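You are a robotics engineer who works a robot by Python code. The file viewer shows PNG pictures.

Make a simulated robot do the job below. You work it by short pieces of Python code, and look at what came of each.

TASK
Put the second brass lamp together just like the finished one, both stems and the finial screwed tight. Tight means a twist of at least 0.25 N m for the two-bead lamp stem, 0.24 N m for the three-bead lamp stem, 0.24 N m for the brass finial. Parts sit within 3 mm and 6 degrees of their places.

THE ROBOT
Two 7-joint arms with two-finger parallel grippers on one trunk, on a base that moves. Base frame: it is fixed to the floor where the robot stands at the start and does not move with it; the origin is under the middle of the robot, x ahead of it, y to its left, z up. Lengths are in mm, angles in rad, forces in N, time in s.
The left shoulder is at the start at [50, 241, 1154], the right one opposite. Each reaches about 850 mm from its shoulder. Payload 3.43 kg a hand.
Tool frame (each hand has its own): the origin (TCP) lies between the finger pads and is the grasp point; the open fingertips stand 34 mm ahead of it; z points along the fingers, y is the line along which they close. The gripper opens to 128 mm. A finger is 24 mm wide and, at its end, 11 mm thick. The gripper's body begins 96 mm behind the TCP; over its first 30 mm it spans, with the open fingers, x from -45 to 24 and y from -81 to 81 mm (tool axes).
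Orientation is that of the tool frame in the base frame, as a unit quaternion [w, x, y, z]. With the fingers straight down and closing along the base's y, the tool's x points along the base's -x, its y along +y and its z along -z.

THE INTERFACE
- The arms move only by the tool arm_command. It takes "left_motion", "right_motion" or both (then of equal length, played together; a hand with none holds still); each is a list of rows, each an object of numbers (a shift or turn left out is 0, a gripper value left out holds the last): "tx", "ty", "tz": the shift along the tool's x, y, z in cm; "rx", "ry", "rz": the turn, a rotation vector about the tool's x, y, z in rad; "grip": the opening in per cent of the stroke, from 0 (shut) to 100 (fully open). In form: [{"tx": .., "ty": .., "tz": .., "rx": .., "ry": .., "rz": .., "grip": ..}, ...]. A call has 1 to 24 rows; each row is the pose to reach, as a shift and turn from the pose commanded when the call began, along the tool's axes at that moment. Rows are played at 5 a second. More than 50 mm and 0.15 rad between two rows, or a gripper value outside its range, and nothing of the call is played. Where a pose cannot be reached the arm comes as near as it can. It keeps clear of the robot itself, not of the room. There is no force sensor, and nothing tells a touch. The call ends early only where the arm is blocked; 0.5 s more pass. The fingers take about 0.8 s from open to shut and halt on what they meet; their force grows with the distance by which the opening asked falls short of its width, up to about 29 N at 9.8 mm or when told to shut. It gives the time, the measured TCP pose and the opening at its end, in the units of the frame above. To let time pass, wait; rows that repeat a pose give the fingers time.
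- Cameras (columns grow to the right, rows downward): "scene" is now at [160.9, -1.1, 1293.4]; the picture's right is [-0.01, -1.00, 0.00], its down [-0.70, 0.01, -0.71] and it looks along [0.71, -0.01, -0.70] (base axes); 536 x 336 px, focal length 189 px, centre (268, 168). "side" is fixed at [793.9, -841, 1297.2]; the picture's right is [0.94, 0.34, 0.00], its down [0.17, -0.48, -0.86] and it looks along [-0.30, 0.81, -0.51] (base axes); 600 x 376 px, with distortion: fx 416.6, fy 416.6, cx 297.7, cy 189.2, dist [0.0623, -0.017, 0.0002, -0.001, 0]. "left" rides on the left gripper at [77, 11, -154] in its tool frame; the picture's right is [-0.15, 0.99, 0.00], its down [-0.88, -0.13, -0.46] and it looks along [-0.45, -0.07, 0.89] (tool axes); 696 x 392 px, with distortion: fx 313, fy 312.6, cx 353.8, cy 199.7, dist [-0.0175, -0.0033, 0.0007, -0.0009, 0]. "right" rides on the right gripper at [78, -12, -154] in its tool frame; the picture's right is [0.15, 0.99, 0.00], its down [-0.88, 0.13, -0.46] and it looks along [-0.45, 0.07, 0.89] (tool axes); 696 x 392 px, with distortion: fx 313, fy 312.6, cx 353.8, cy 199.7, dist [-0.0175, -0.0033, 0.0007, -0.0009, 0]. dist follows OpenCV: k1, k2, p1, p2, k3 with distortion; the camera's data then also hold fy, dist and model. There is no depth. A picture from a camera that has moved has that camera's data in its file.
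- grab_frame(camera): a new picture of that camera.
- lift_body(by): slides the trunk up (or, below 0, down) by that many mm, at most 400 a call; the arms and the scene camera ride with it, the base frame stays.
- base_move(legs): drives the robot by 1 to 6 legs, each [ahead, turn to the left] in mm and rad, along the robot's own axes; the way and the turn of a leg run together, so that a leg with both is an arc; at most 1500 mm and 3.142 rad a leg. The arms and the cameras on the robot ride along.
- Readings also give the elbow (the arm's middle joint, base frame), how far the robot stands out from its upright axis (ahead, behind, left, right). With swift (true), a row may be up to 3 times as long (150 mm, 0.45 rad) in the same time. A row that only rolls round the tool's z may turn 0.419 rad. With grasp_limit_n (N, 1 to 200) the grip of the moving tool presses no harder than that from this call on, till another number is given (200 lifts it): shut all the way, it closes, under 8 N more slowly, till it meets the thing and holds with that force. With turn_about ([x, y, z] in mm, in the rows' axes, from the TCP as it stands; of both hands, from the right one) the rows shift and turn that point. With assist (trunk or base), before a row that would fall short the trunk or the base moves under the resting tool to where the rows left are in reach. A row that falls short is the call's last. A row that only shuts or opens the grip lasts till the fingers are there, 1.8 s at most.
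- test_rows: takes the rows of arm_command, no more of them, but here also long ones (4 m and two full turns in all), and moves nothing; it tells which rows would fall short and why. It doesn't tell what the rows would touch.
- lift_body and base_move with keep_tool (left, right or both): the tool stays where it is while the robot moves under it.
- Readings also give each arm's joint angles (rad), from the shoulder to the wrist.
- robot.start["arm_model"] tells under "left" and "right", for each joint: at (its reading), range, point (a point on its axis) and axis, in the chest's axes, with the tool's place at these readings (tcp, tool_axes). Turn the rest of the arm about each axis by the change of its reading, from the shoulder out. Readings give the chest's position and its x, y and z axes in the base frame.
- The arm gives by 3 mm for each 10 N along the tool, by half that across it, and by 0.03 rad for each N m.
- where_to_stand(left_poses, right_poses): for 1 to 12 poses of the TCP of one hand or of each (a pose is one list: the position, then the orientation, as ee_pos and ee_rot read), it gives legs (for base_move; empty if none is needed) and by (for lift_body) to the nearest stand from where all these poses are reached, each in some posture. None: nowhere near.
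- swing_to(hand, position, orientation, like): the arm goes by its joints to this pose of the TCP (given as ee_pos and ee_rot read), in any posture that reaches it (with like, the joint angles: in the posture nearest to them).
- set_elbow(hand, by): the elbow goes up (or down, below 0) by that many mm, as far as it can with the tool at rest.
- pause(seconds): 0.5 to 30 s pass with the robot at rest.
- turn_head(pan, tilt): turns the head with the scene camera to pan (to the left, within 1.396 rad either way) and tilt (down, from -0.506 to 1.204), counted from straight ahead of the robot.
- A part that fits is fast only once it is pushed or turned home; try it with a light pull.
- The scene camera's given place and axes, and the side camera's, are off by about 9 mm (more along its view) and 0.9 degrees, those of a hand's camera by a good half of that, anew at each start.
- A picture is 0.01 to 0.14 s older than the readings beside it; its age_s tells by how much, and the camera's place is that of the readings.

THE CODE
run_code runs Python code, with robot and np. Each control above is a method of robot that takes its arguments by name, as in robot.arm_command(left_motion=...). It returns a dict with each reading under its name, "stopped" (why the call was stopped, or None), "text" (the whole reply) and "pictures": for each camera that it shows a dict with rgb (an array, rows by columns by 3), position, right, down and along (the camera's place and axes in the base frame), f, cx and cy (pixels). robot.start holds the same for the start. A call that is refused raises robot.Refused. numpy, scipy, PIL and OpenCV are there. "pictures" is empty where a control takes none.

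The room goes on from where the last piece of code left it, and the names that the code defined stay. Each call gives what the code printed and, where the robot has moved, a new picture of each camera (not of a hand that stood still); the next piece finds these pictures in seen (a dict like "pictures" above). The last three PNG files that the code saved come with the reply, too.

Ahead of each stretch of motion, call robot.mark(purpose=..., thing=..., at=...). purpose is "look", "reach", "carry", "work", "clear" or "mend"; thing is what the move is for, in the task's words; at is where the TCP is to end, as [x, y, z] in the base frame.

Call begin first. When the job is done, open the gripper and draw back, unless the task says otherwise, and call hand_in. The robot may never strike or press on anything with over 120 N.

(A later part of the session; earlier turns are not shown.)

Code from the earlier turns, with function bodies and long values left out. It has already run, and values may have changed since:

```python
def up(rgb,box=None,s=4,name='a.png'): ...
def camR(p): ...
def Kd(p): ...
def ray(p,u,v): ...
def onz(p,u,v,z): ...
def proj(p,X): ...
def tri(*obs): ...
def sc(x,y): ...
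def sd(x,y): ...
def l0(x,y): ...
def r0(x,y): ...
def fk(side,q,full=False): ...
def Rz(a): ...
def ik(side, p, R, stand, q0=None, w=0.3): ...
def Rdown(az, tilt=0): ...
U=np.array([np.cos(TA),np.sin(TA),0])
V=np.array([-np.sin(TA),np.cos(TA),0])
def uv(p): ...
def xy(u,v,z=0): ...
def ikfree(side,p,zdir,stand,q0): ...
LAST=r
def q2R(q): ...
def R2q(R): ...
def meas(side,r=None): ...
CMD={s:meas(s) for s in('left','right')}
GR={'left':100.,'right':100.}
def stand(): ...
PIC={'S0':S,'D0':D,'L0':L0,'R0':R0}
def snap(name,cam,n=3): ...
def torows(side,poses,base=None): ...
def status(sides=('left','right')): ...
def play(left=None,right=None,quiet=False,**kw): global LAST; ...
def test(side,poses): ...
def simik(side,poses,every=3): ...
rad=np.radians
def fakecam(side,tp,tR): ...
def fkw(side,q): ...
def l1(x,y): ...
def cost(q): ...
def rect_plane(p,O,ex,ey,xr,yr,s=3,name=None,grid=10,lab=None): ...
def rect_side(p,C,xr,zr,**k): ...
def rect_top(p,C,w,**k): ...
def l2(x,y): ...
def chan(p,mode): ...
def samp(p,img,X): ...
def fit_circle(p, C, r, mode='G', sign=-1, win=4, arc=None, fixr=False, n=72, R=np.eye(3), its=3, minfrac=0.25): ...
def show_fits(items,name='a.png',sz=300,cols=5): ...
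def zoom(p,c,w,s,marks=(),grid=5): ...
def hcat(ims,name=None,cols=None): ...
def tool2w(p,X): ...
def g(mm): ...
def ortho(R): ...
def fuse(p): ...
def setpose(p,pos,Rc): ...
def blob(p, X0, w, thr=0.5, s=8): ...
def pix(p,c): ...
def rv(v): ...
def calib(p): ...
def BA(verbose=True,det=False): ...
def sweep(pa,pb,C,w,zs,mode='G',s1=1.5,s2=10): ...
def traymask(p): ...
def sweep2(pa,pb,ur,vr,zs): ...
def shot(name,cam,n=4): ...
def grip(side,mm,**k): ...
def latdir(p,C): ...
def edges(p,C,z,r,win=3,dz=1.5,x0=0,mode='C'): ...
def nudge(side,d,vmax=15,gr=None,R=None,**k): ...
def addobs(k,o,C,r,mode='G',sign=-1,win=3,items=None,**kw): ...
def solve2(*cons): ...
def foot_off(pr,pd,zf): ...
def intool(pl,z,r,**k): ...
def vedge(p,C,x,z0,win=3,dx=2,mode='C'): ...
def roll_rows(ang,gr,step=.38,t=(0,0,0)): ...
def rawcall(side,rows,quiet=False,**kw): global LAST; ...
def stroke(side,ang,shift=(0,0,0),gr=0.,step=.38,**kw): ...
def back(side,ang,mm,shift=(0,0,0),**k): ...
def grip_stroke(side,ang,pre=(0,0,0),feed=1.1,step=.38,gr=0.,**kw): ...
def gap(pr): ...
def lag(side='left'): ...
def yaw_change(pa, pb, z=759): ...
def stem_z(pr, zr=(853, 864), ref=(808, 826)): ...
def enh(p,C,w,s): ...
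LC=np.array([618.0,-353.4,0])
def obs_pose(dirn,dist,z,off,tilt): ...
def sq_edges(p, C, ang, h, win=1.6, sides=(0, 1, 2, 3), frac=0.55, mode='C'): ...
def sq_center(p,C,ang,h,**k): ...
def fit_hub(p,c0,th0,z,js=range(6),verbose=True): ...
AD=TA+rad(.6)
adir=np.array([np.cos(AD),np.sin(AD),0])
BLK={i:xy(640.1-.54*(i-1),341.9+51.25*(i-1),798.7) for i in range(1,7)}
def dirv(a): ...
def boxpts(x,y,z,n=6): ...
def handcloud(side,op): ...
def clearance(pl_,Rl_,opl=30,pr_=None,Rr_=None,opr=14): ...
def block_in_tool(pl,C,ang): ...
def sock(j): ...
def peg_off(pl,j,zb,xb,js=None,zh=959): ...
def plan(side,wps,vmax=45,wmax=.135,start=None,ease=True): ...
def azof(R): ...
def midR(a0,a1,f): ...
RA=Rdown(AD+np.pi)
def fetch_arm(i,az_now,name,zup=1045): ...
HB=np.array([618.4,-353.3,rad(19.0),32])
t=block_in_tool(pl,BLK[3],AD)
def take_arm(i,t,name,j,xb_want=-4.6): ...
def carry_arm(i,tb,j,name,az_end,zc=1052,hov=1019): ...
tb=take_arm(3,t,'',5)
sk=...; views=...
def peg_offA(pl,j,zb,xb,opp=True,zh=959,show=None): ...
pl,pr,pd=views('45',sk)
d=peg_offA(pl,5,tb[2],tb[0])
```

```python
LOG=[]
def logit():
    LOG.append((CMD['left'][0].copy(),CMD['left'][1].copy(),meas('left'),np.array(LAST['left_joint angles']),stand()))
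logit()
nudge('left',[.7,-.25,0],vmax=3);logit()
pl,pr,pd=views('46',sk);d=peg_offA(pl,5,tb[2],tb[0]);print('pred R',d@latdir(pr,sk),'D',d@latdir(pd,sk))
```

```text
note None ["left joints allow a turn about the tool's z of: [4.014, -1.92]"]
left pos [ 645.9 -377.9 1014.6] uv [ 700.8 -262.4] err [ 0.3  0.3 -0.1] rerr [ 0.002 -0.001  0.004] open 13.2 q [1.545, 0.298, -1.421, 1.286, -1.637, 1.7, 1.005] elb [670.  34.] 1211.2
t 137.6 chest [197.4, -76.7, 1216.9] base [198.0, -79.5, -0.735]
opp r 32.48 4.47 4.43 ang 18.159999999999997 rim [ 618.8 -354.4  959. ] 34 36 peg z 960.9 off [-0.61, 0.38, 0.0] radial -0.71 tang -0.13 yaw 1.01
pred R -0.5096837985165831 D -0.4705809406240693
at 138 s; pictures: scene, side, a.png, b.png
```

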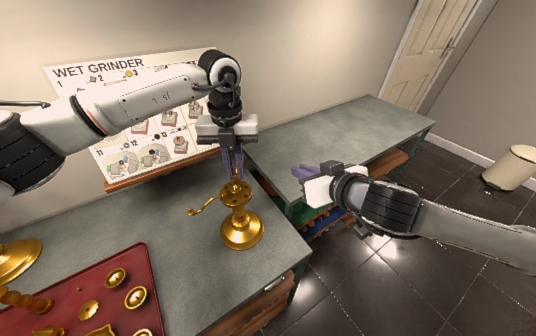

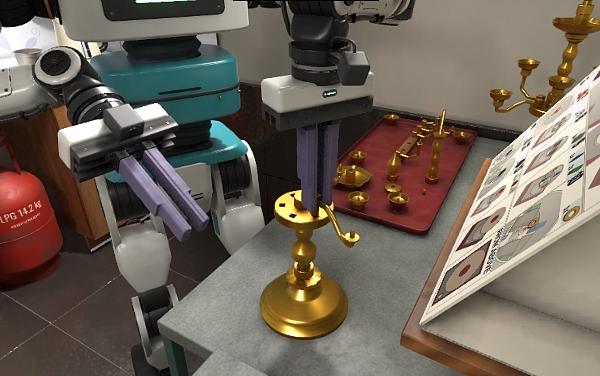

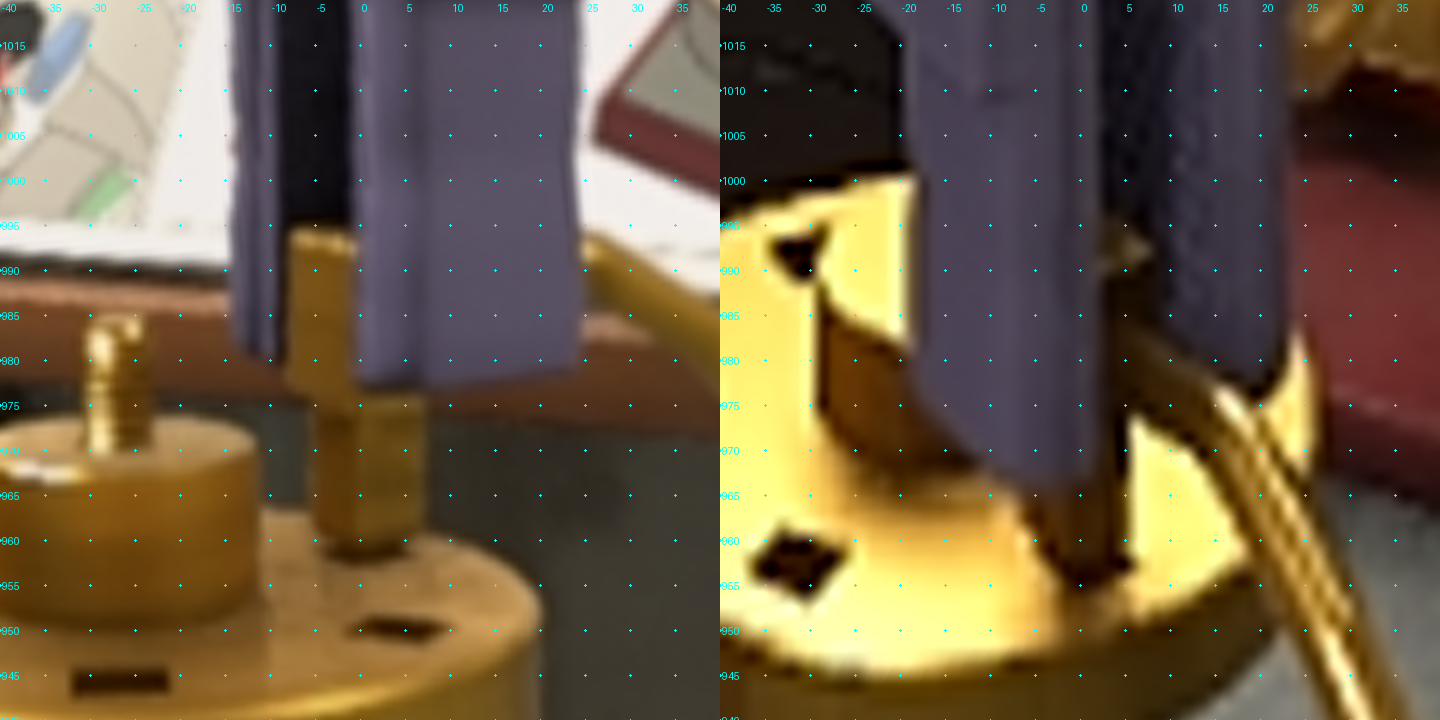

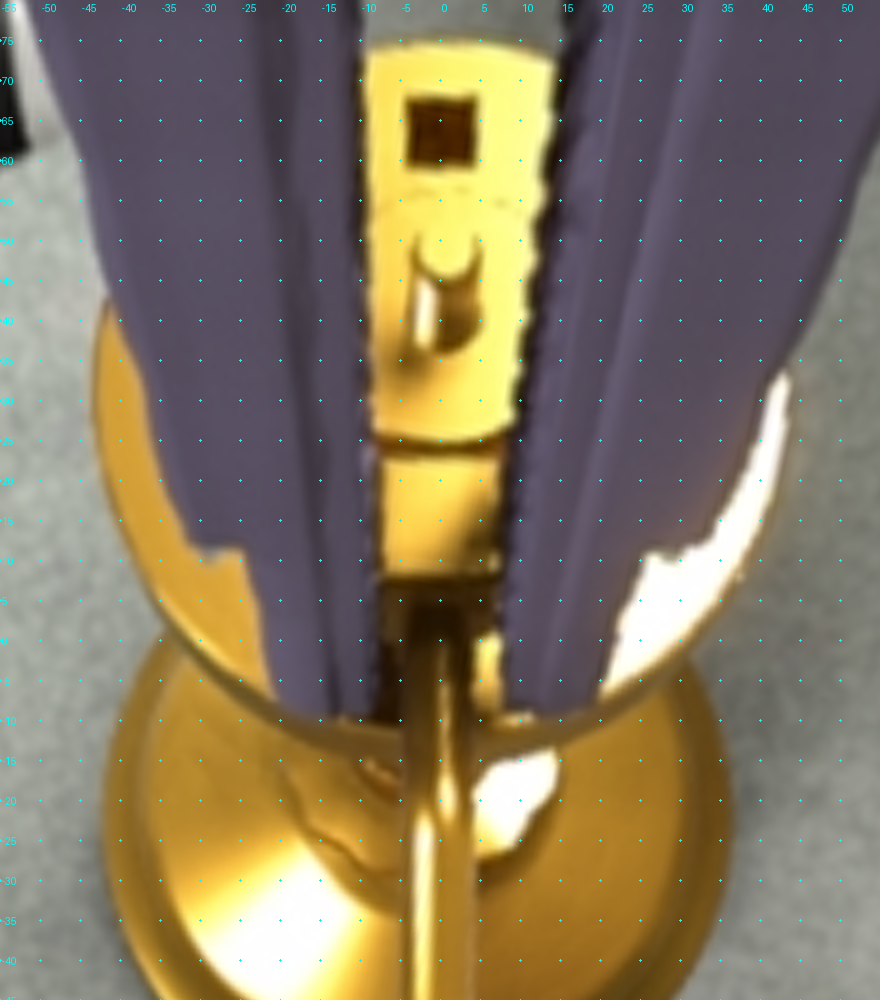

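```python
p0,Rn=CMD['left']
play(left=plan('left',[(p0+[.6,.1,-1.2],None,None),(p0+[.9,.1,-6],None,None)],vmax=2));logit()
pl,pr,pd=views('47',sk);d=peg_offA(pl,5,tb[2],tb[0])
```

```text
note None ["left joints allow a turn about the tool's z of: [4.014, -1.92]"]
left pos [ 646.8 -376.4 1008.5] uv [ 701.4 -260.8] err [ 0.3  1.7 -0.2] rerr [ 0.002 -0.005  0.004] open 13.2 q [1.536, 0.3, -1.428, 1.29, -1.644, 1.691, 1.005] elb [674.  36.] 1209.3
t 138.8 chest [197.6, -76.8, 1216.9] base [198.0, -79.5, -0.735]
opp r 32.33 4.38 4.48 ang 18.340000000000003 rim [ 619.2 -354.1  959. ] 34 36 peg z 954.8 off [0.15, 0.79, 0.0] radial -0.41 tang 0.69 yaw 0.94
at 139 s; pictures: scene, left, side, a.png, b.png
```

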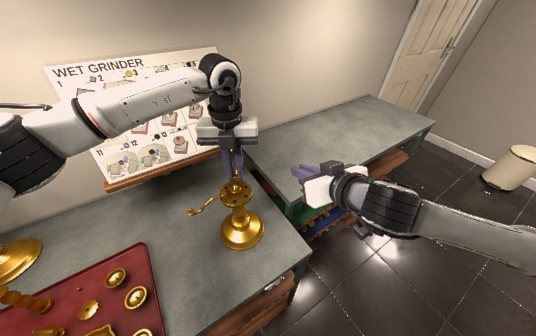

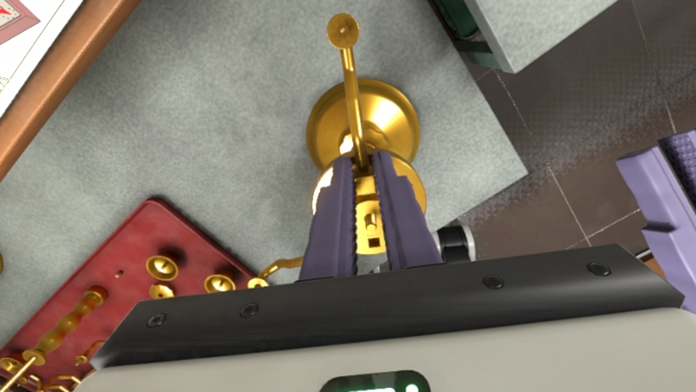

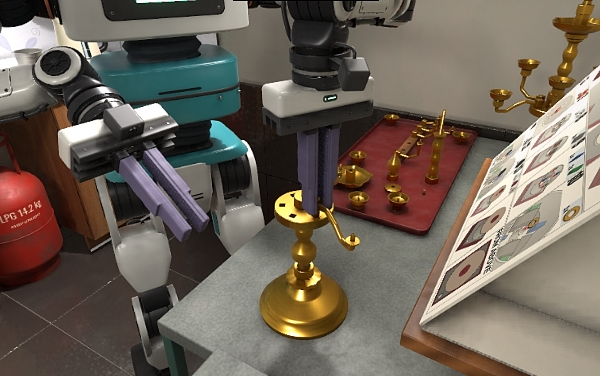

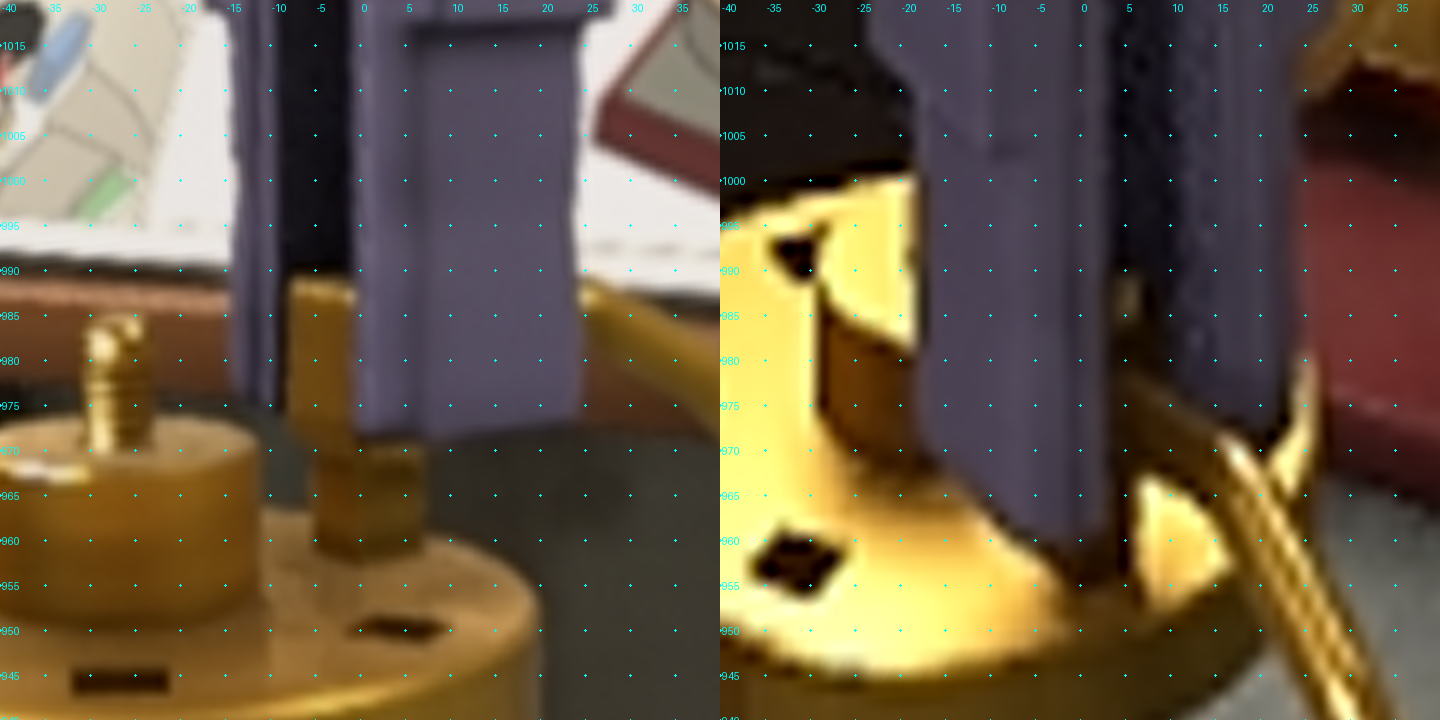

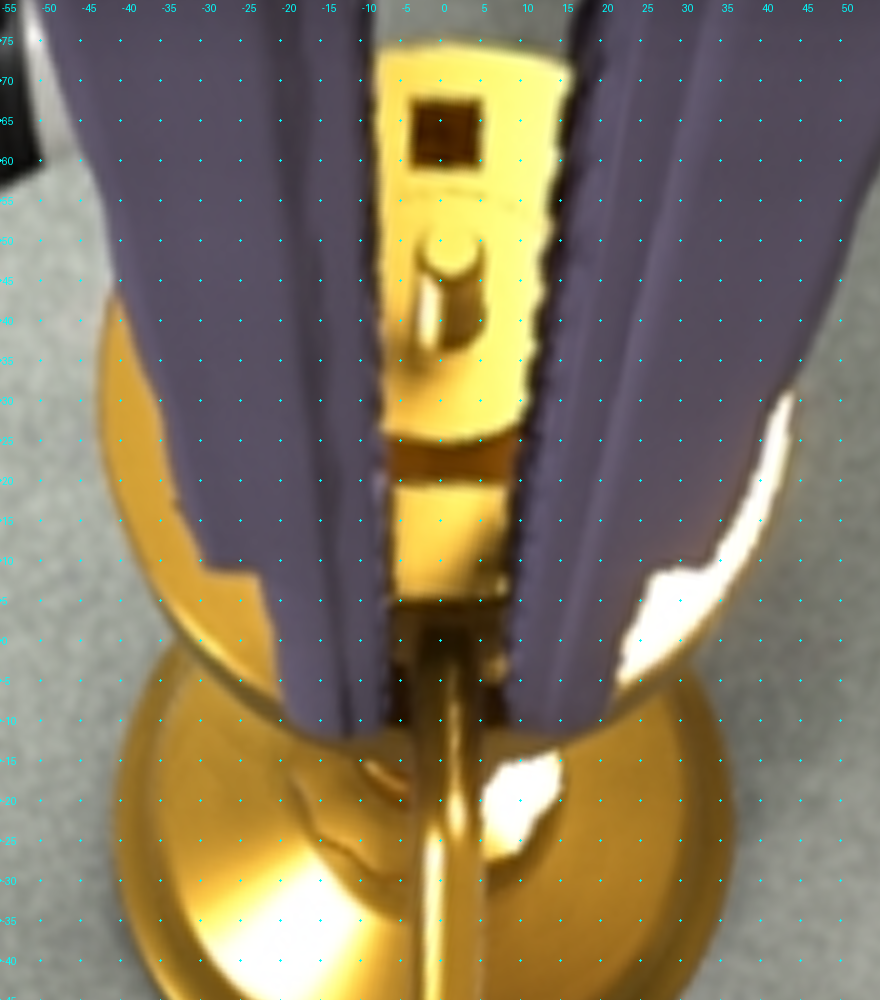

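```python
nudge('left',[.2,0,-13.8],vmax=4);logit()
pl,pr,pd=views('48',sk);d=peg_offA(pl,5,tb[2],tb[0])
hcat([rect_plane(PIC[k],xy(0,0,788.6),-V,U,(-700,-570),(590,780),s=4) for k in('L43','L4','L34')],'c.png');
```

```text
note None ["left joints allow a turn about the tool's z of: [4.014, -1.92]"]
left pos [ 644.6 -377.9  996.8] uv [ 699.5 -262.7] err [-2.1  0.2  1.9] rerr [ 0.    -0.004  0.002] open 13.2 q [1.517, 0.3, -1.436, 1.29, -1.658, 1.669, 1.004] elb [671.  33.] 1206.8
t 139.9 chest [197.1, -76.3, 1217.0] base [197.9, -79.4, -0.735]
opp r 32.62 4.6 4.43 ang 16.939999999999998 rim [ 618.1 -354.1  959. ] 30 36 peg z 943.1 off [0.42, 0.7, 0.0] radial -0.17 tang 0.8 yaw 2.14
at 140 s; pictures: scene, left, side, a.png, b.png, c.png
```

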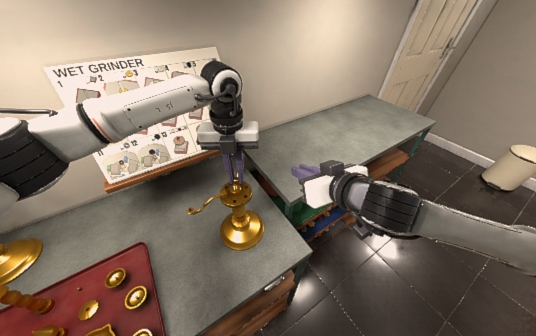

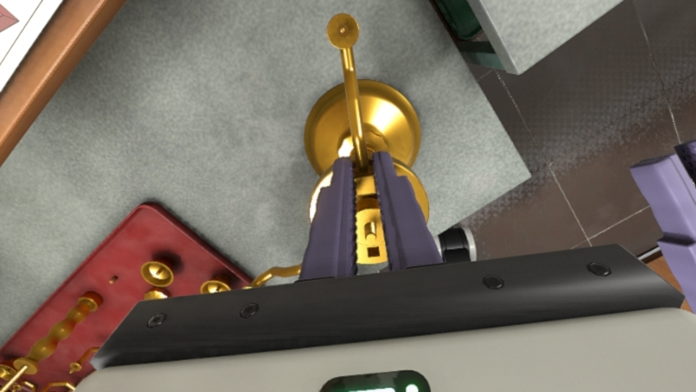

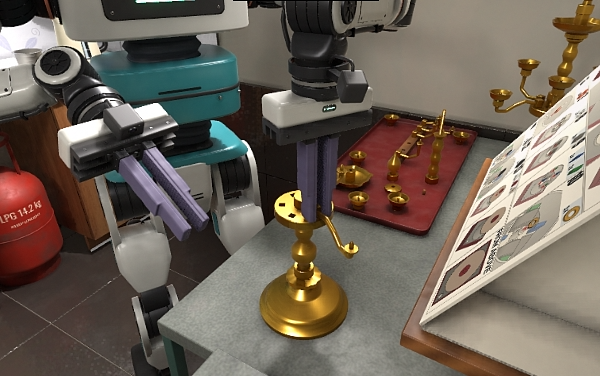

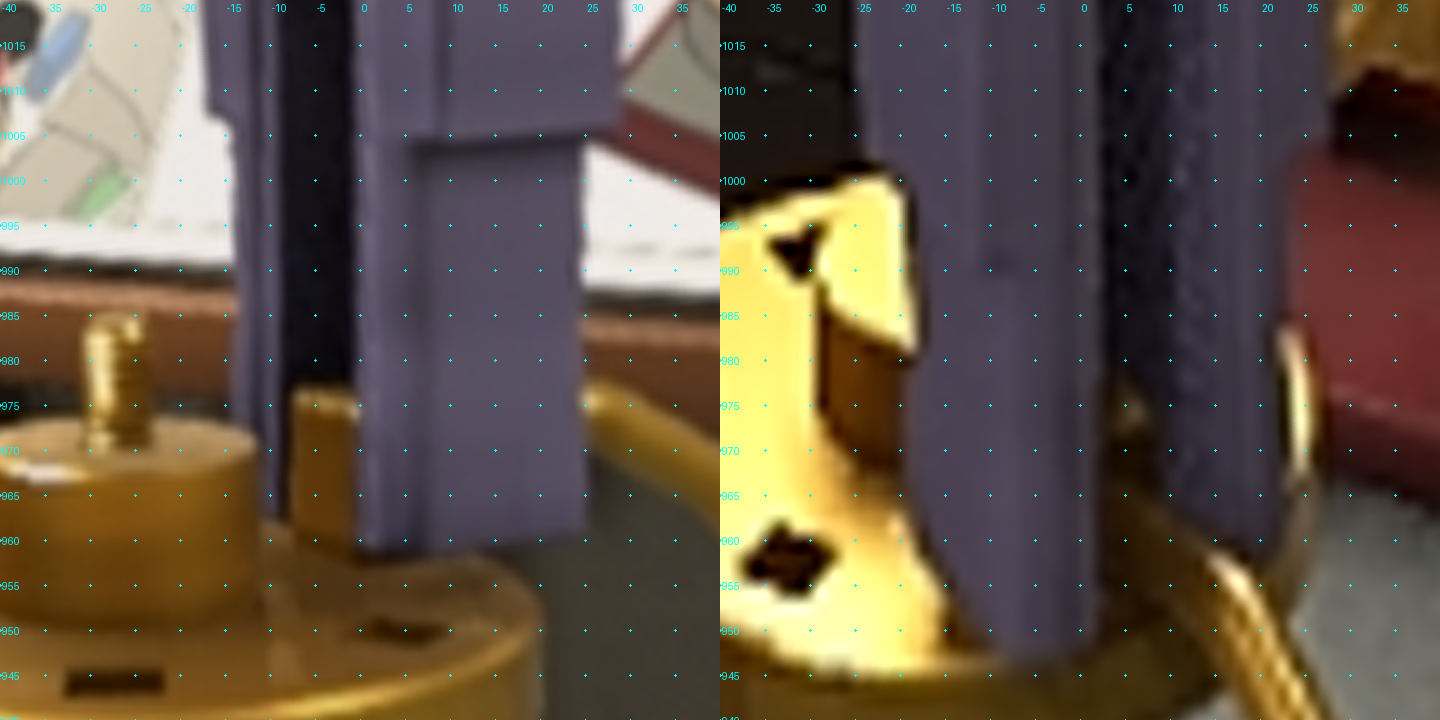

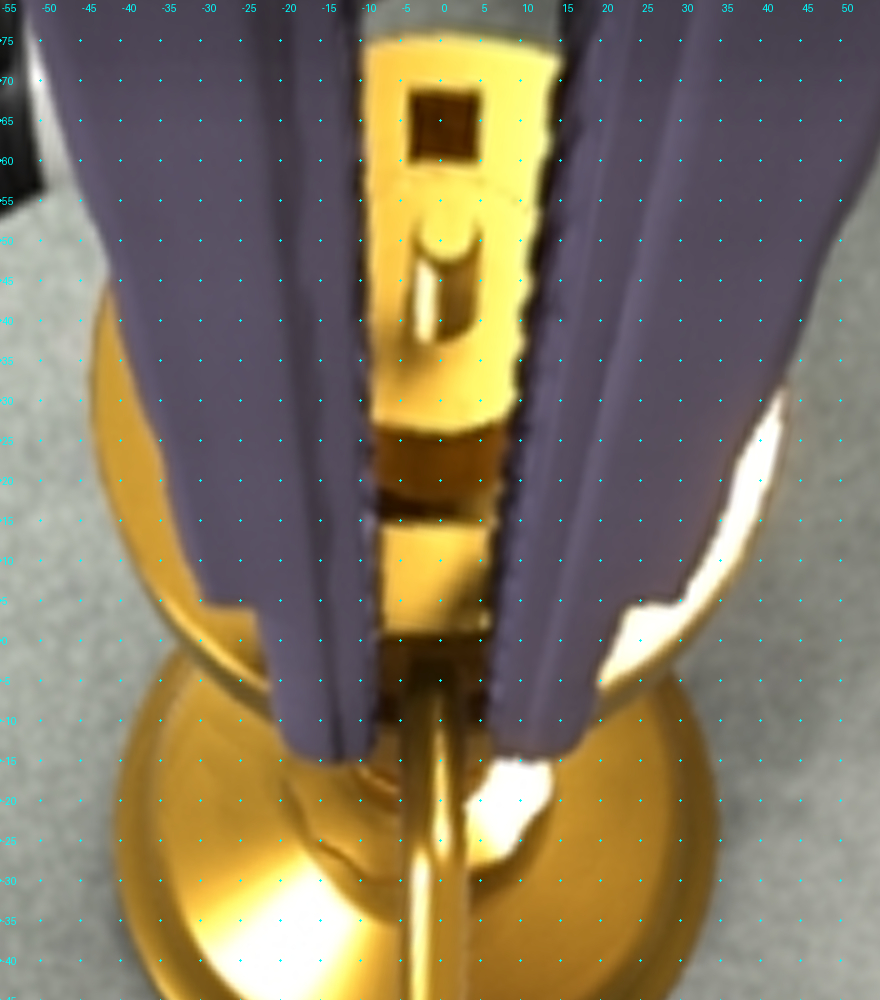

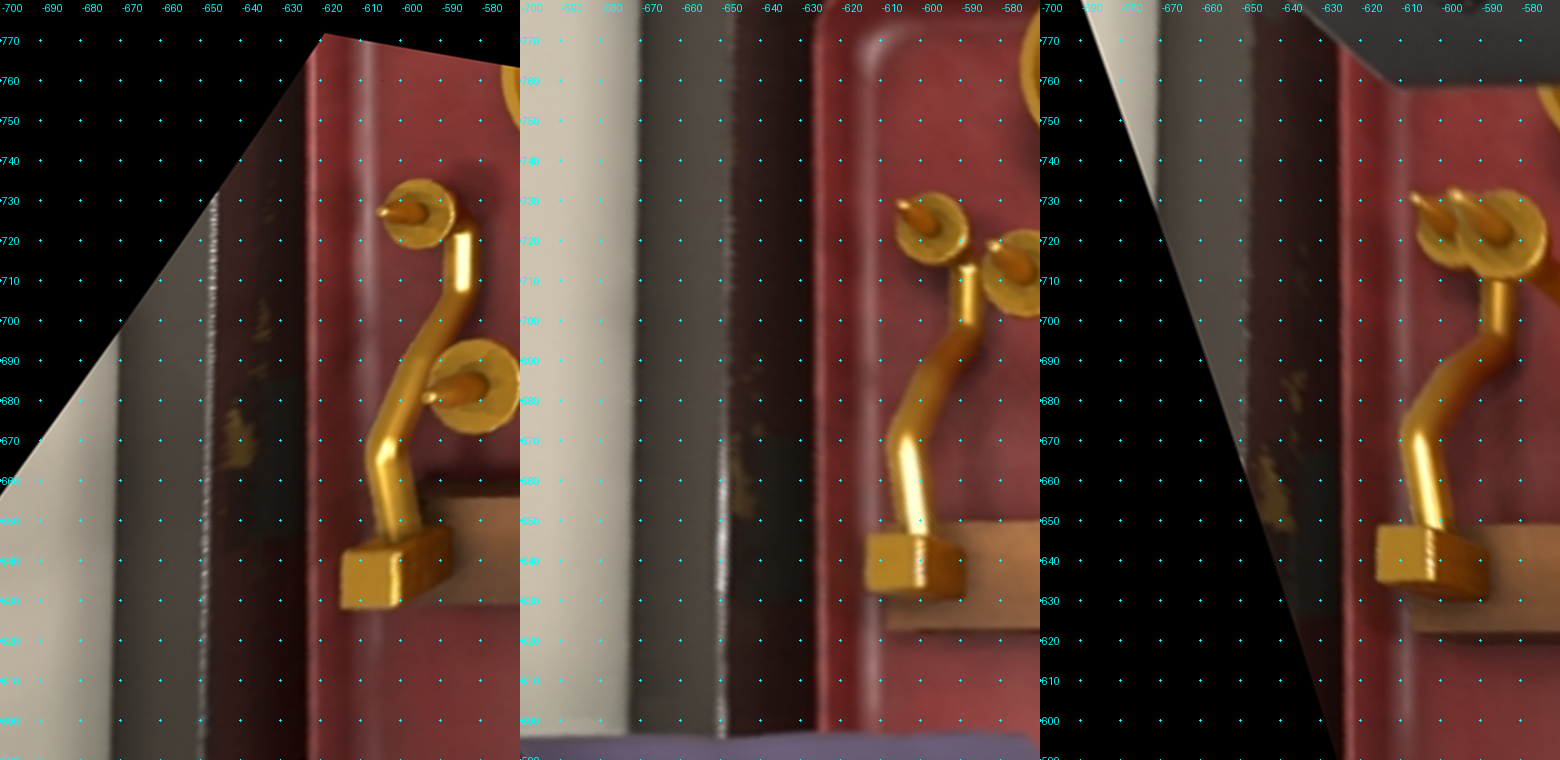

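```python
def fetch_arm(i,az_now,name,zup=1045,inset=0):
    p0,Rn=CMD['left']
    robot.mark(purpose='clear',thing='lamp arm',at=(p0*[1,1,0]+[0,0,zup]).tolist())
    grip('left',21,quiet=True)
    tg=BLK[i]*[1,1,0]+4.5*adir;vv=uv(tg)[1]
    robot.mark(purpose='reach',thing=name,at=(tg+[0,0,818]).tolist())
    a1=np.degrees(AD)+180
    wps=[(p0+[0,0,28],None,None,20),(p0*[1,1,0]+[0,0,zup],None,None),(xy(660,-60,zup+5),midR(az_now,a1,.25),None),(xy(650,270,975 if vv>400 else 960),midR(az_now,a1,.8),None),(tg-V*inset+[0,0,890],RA,g(26)),(tg+[0,0,850],None,None,20 if inset else 30),(tg+[0,0,818.6],None,g(23),12)]
    ps=plan('left',wps);test('left',ps);return ps
ps=fetch_arm(6,139,'low lamp arm (third)',inset=18)
simik('left',ps,5)
play(left=ps)
pl=shot('L49','left');t=block_in_tool(pl,BLK[6],AD)
pr=shot('R49','right');pd=shot('D49','side')
hcat([rect_side(pr,LC,(-70,130),(920,1020),s=5),rect_plane(pl,BLK[6],-V,U,(-50,50),(-25,75),s=5)],'a.png');
```

```text
note None ["left joints allow a turn about the tool's z of: [4.014, -1.92]"]
28 rows; every row is in reach
0 [ 701 -262] 1004 0.0 [ 1.53  0.3  -1.43  1.28 -1.65  1.69  0.99] [672  34] 1207
5 [ 669 -108] 1048 0.0 [ 1.56  0.79 -1.33  1.91 -1.5   1.79  1.25] [685 184] 1218
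10 [654 106] 1012 0.0 [ 1.46  1.59 -1.34  2.32 -1.48  1.66  1.05] [556 389] 1219
15 [648 321] 960 0.0 [ 1.42  2.21 -1.57  2.14 -1.56  1.42  0.41] [378 444] 1242
20 [643 533] 902 0.0 [ 1.51  2.23 -1.82  1.44 -1.49  1.28 -0.25] [368 445] 1223
25 [641 598] 830 0.0 [ 1.74  2.09 -2.15  1.01 -1.4   1.16 -0.52] [412 442] 1182
27 [641 598] 818 0.0 [ 1.78  2.08 -2.21  0.98 -1.39  1.14 -0.53] [416 440] 1177
note None ["left joints allow a turn about the tool's z of: [3.665, -2.269]"]
note None ["left joints allow a turn about the tool's z of: [2.443, -3.665]"]
left pos [733.1 481.5 816.1] uv [640.4 599.3] err [-1.3  1.3 -2.5] rerr [-0.004  0.    -0.004] open 24.1 q [1.723, 2.063, -2.213, 0.981, -1.328, 1.114, -0.545] elb [423. 444.] 1181.9
t 147.4 chest [197.3, -75.6, 1213.3] base [197.9, -79.5, -0.735]
block [639.  599.8] 6.52 6.5 in tool [-2.  -0.7 17.4] tcp [733.6 481.3 816.2]
at 147 s; pictures: scene, left, side, a.png
```

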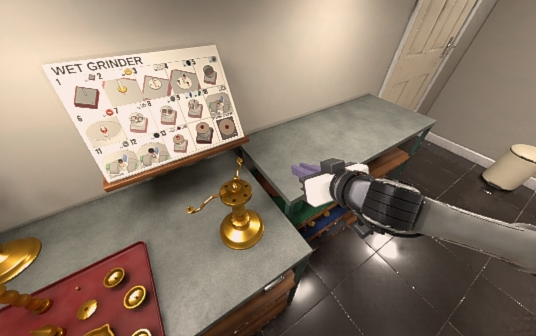

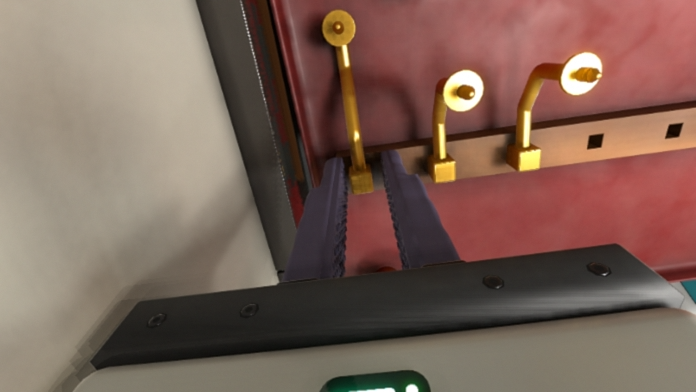

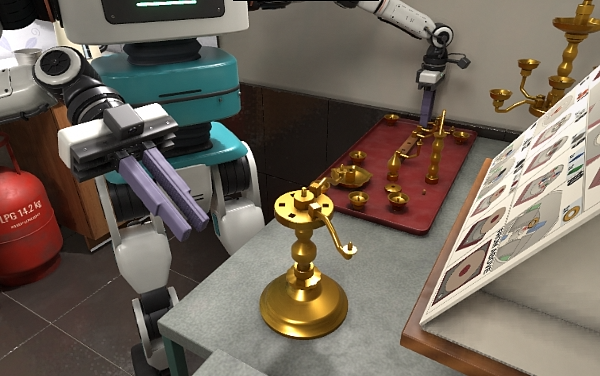

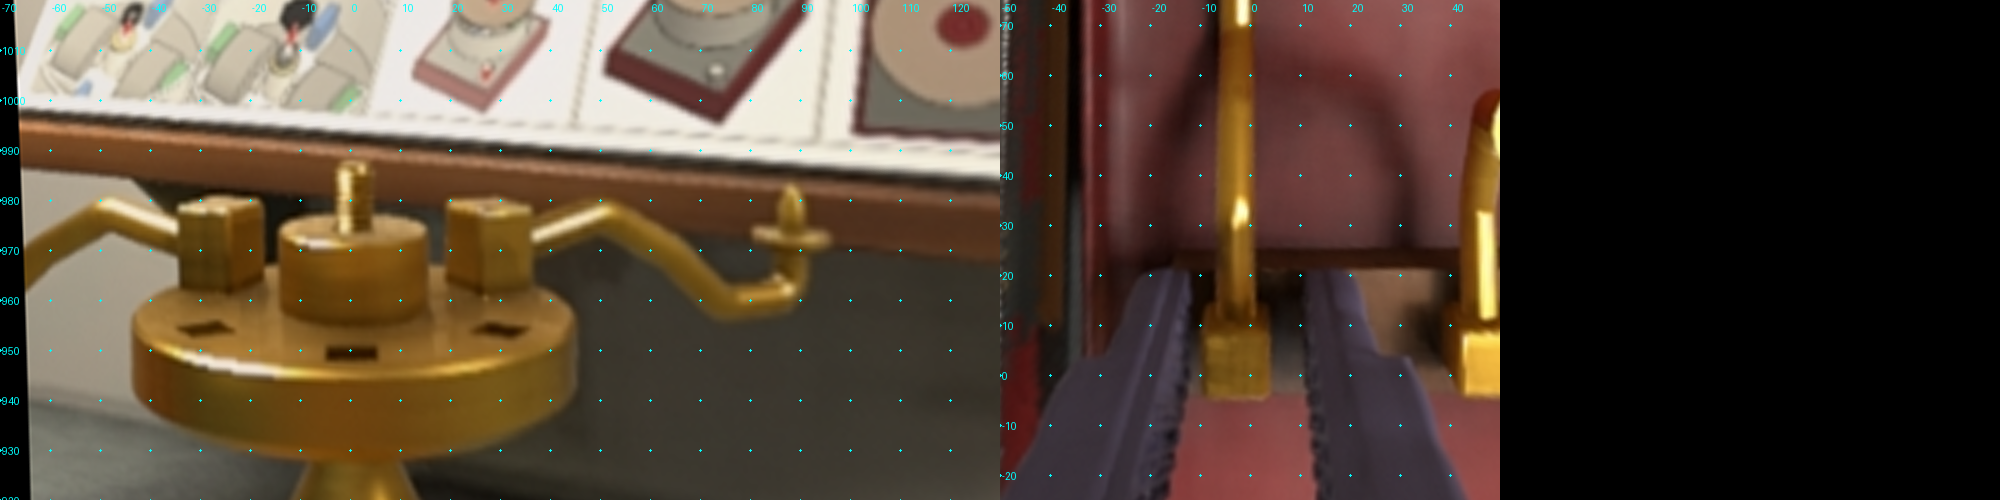

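```python
HB=np.array([618.4,-353.7,rad(17.7),32])
fit_hub(PIC['D49'],HB[:2],HB[2],958,js=[2,3,4]);fit_hub(PIC['D33'],HB[:2],rad(18.05),958,js=[0,2,3,4,5]);fit_hub(PIC['D43'],HB[:2],rad(18.05),958,js=[2,3,4]);fit_hub(PIC['D33'],HB[:2],rad(18.05),958,js=[2,3,4])
tb=take_arm(6,t,'',3)
if 12<LAST['left_opening']<14.2:
    sk=carry_arm(6,tb,3,'low lamp arm (third)',18,hov=1018);logit()
    pl,pr,pd=views('50',sk);d=peg_offA(pl,3,tb[2],tb[0]);print('pred R',d@latdir(pr,sk),'D',d@latdir(pd,sk))
```

```text
hub [617.96, -352.85] deg 19.02 r 32.27 res 0.72 half [4.32, 4.19]
hub [618.75, -353.3] deg 18.79 r 32.29 res 0.93 half [4.33, 4.3]
hub [618.24, -352.76] deg 20.47 r 32.26 res 0.19 half [4.18, 4.23]
hub [618.08, -353.01] deg 19.53 r 32.24 res 0.52 half [4.25, 4.26]
note None ["left joints allow a turn about the tool's z of: [2.443, -3.665]"]
block [639.  599.3] 6.5 6.18 in tool [-4.   0.6 16.6] tcp [735.6 481.7 815.3]
opening 13.4
33 rows; every row is in reach
note None ["left joints allow a turn about the tool's z of: [3.142, -2.793]"]
note None ["left joints allow a turn about the tool's z of: [2.094, -3.84]"]
left pos [ 581.7 -366.2 1014. ] uv [ 635.5 -261.8] err [-2.4 -1.6 -2.4] rerr [-0.006 -0.001  0.   ] open 13.3 q [1.569, 0.304, -1.431, 1.501, -1.583, 1.705, -0.901] elb [670.  34.] 1210.2
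t 155.8 chest [196.9, -76.5, 1207.6] base [197.9, -79.5, -0.735]
opp r 32.08 4.58 4.58 ang 18.819999999999993 rim [ 617.7 -354.7  959. ] 31 36 peg z 963.3 off [-0.92, 0.37, 0.0] radial 0.75 tang -0.64 yaw -1.14
pred R -0.6384467861912726 D -0.7050382104275812
at 156 s; pictures: scene, left, side, a.png, b.png
```

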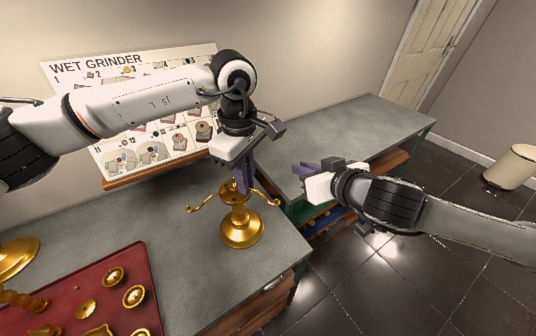

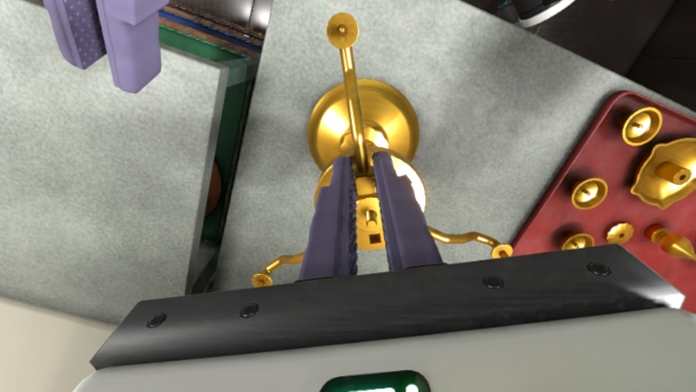

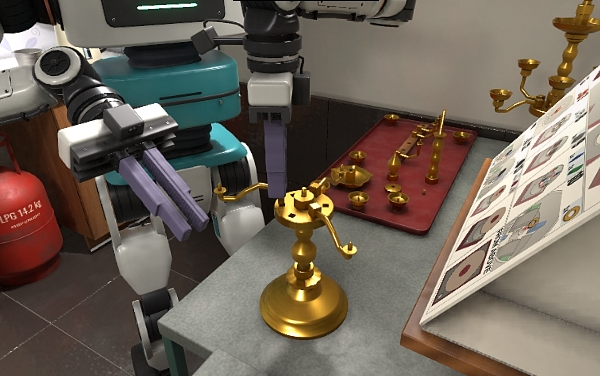

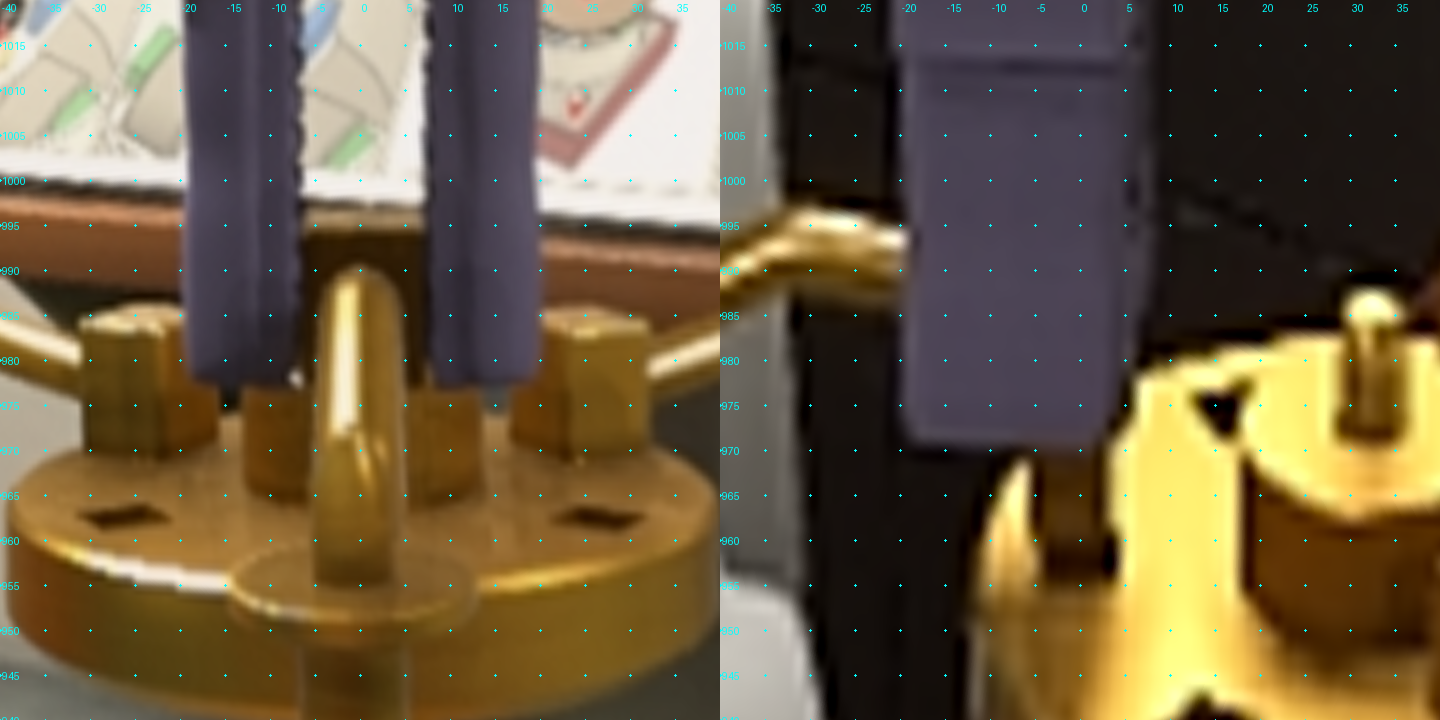

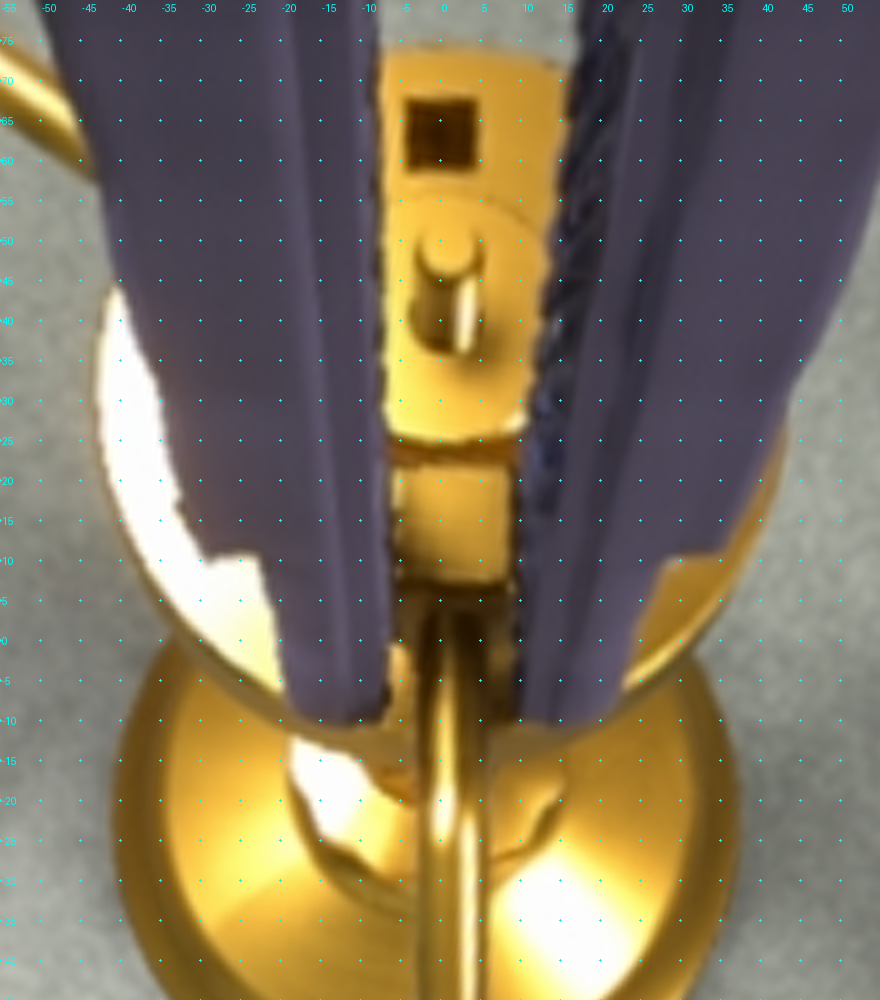

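```python
p0,Rn=CMD['left']
play(left=plan('left',[(p0+[.2,.15,-6.5],None,None)],vmax=2));logit()
pl,pr,pd=views('51',sk);d=peg_offA(pl,3,tb[2],tb[0])
```

```text
note None ["left joints allow a turn about the tool's z of: [2.094, -3.84]"]
left pos [ 582.9 -363.8 1008.8] uv [ 636.3 -259.3] err [-1.4  0.7 -1.1] rerr [-0.006 -0.001  0.   ] open 13.3 q [1.56, 0.309, -1.436, 1.51, -1.59, 1.698, -0.897] elb [672.  38.] 1205.5
t 156.9 chest [196.9, -76.4, 1207.6] base [197.9, -79.5, -0.735]
opp r 31.96 4.45 4.5 ang 18.78 rim [ 618.3 -354.2  959. ] 26 36 peg z 958.4 off [-0.76, 1.48, 0.0] radial 0.24 tang -1.65 yaw -1.09
at 157 s; pictures: scene, left, side, a.png, b.png
```

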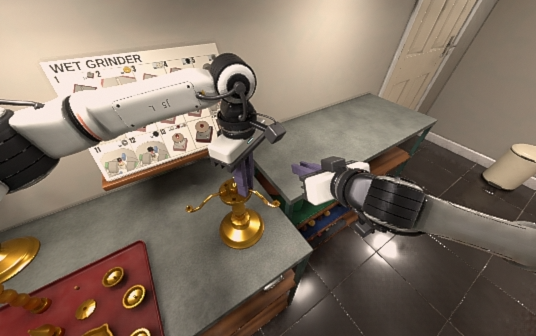

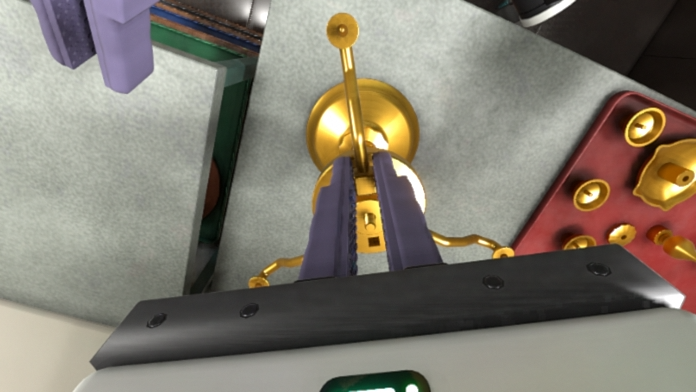

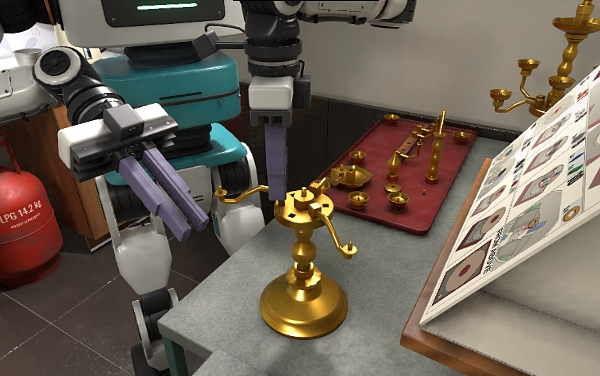

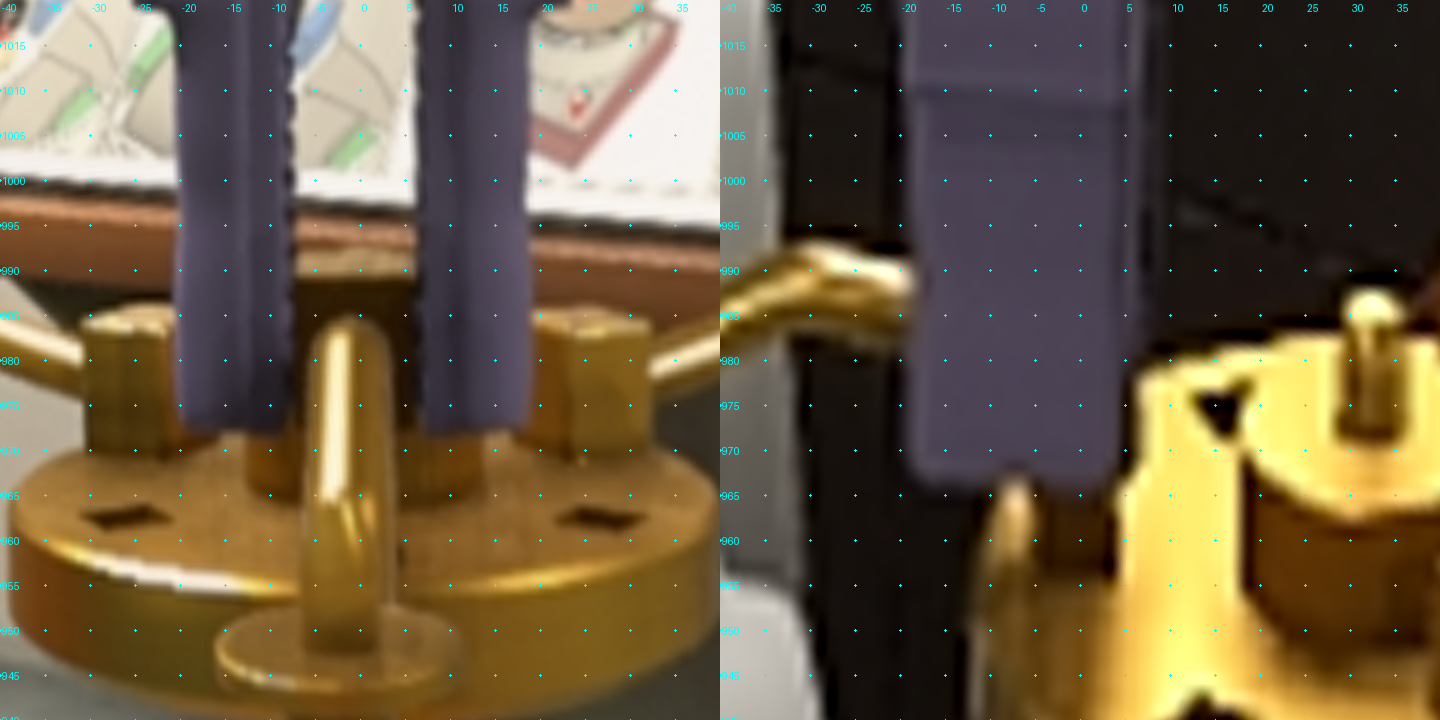

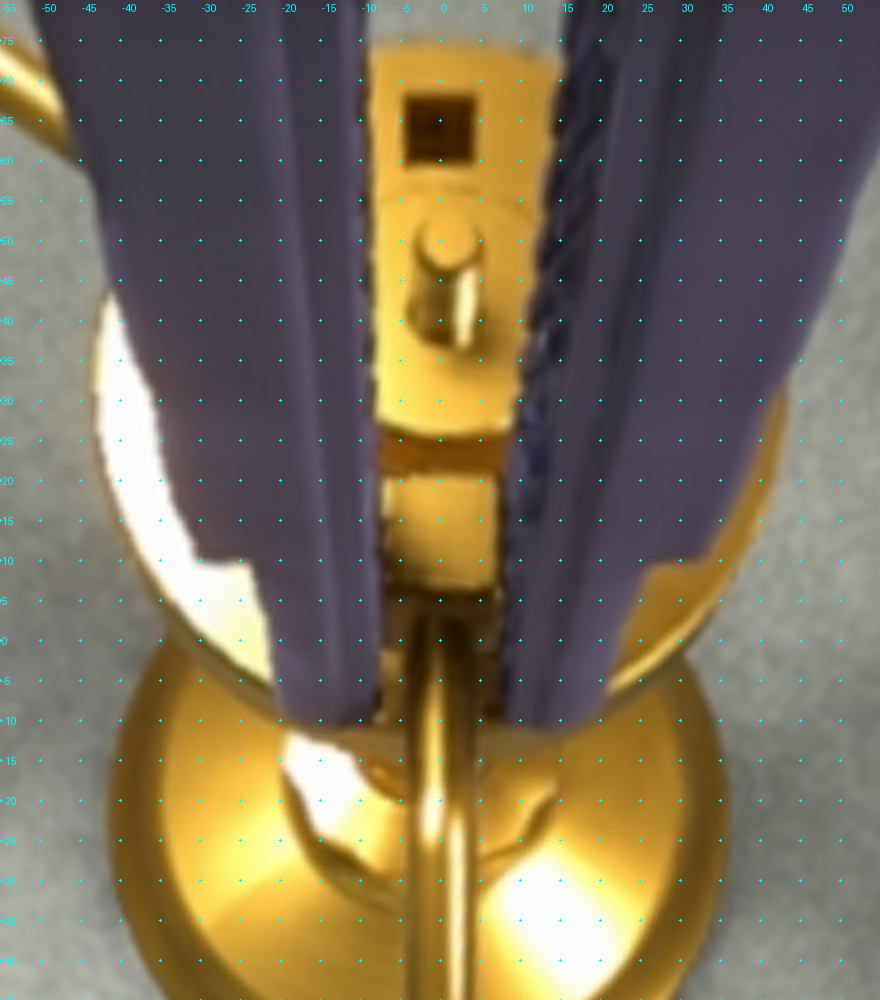

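```python
def zerr(): return LAST['left_ee_pos'][2]-CMD['left'][0][2]
nudge('left',[.1,-.4,-6],vmax=2.5);logit()
if zerr()<1.3:
    nudge('left',[0,-.1,-11.2],vmax=4);logit()
pl,pr,pd=views('52',sk);d=peg_offA(pl,3,tb[2],tb[0])
```

```text
note None ["left joints allow a turn about the tool's z of: [2.094, -3.84]"]
left pos [ 582.1 -364.  1003.7] uv [ 635.6 -259.6] err [-2.3  0.9 -0.2] rerr [-0.004  0.001  0.   ] open 13.3 q [1.552, 0.307, -1.442, 1.501, -1.597, 1.689, -0.906] elb [673.  39.] 1204.7
t 158.1 chest [196.7, -76.2, 1207.6] base [197.9, -79.4, -0.735]
note None ["left joints allow a turn about the tool's z of: [2.094, -3.84]"]
left pos [ 583.8 -364.   995.8] uv [ 637.2 -259.3] err [-0.6  1.   3.1] rerr [-0.004  0.001  0.   ] open 13.3 q [1.536, 0.307, -1.45, 1.501, -1.609, 1.674, -0.906] elb [673.  37.] 1201.7
t 159.1 chest [196.5, -76.0, 1207.6] base [197.9, -79.4, -0.735]
opp r 32.28 4.62 4.5 ang 19.120000000000005 rim [ 618.7 -354.   959. ] 27 36 peg z 944.4 off [-0.14, 0.87, 0.0] radial -0.15 tang -0.87 yaw -1.48
at 159 s; pictures: scene, left, side, a.png, b.png
```

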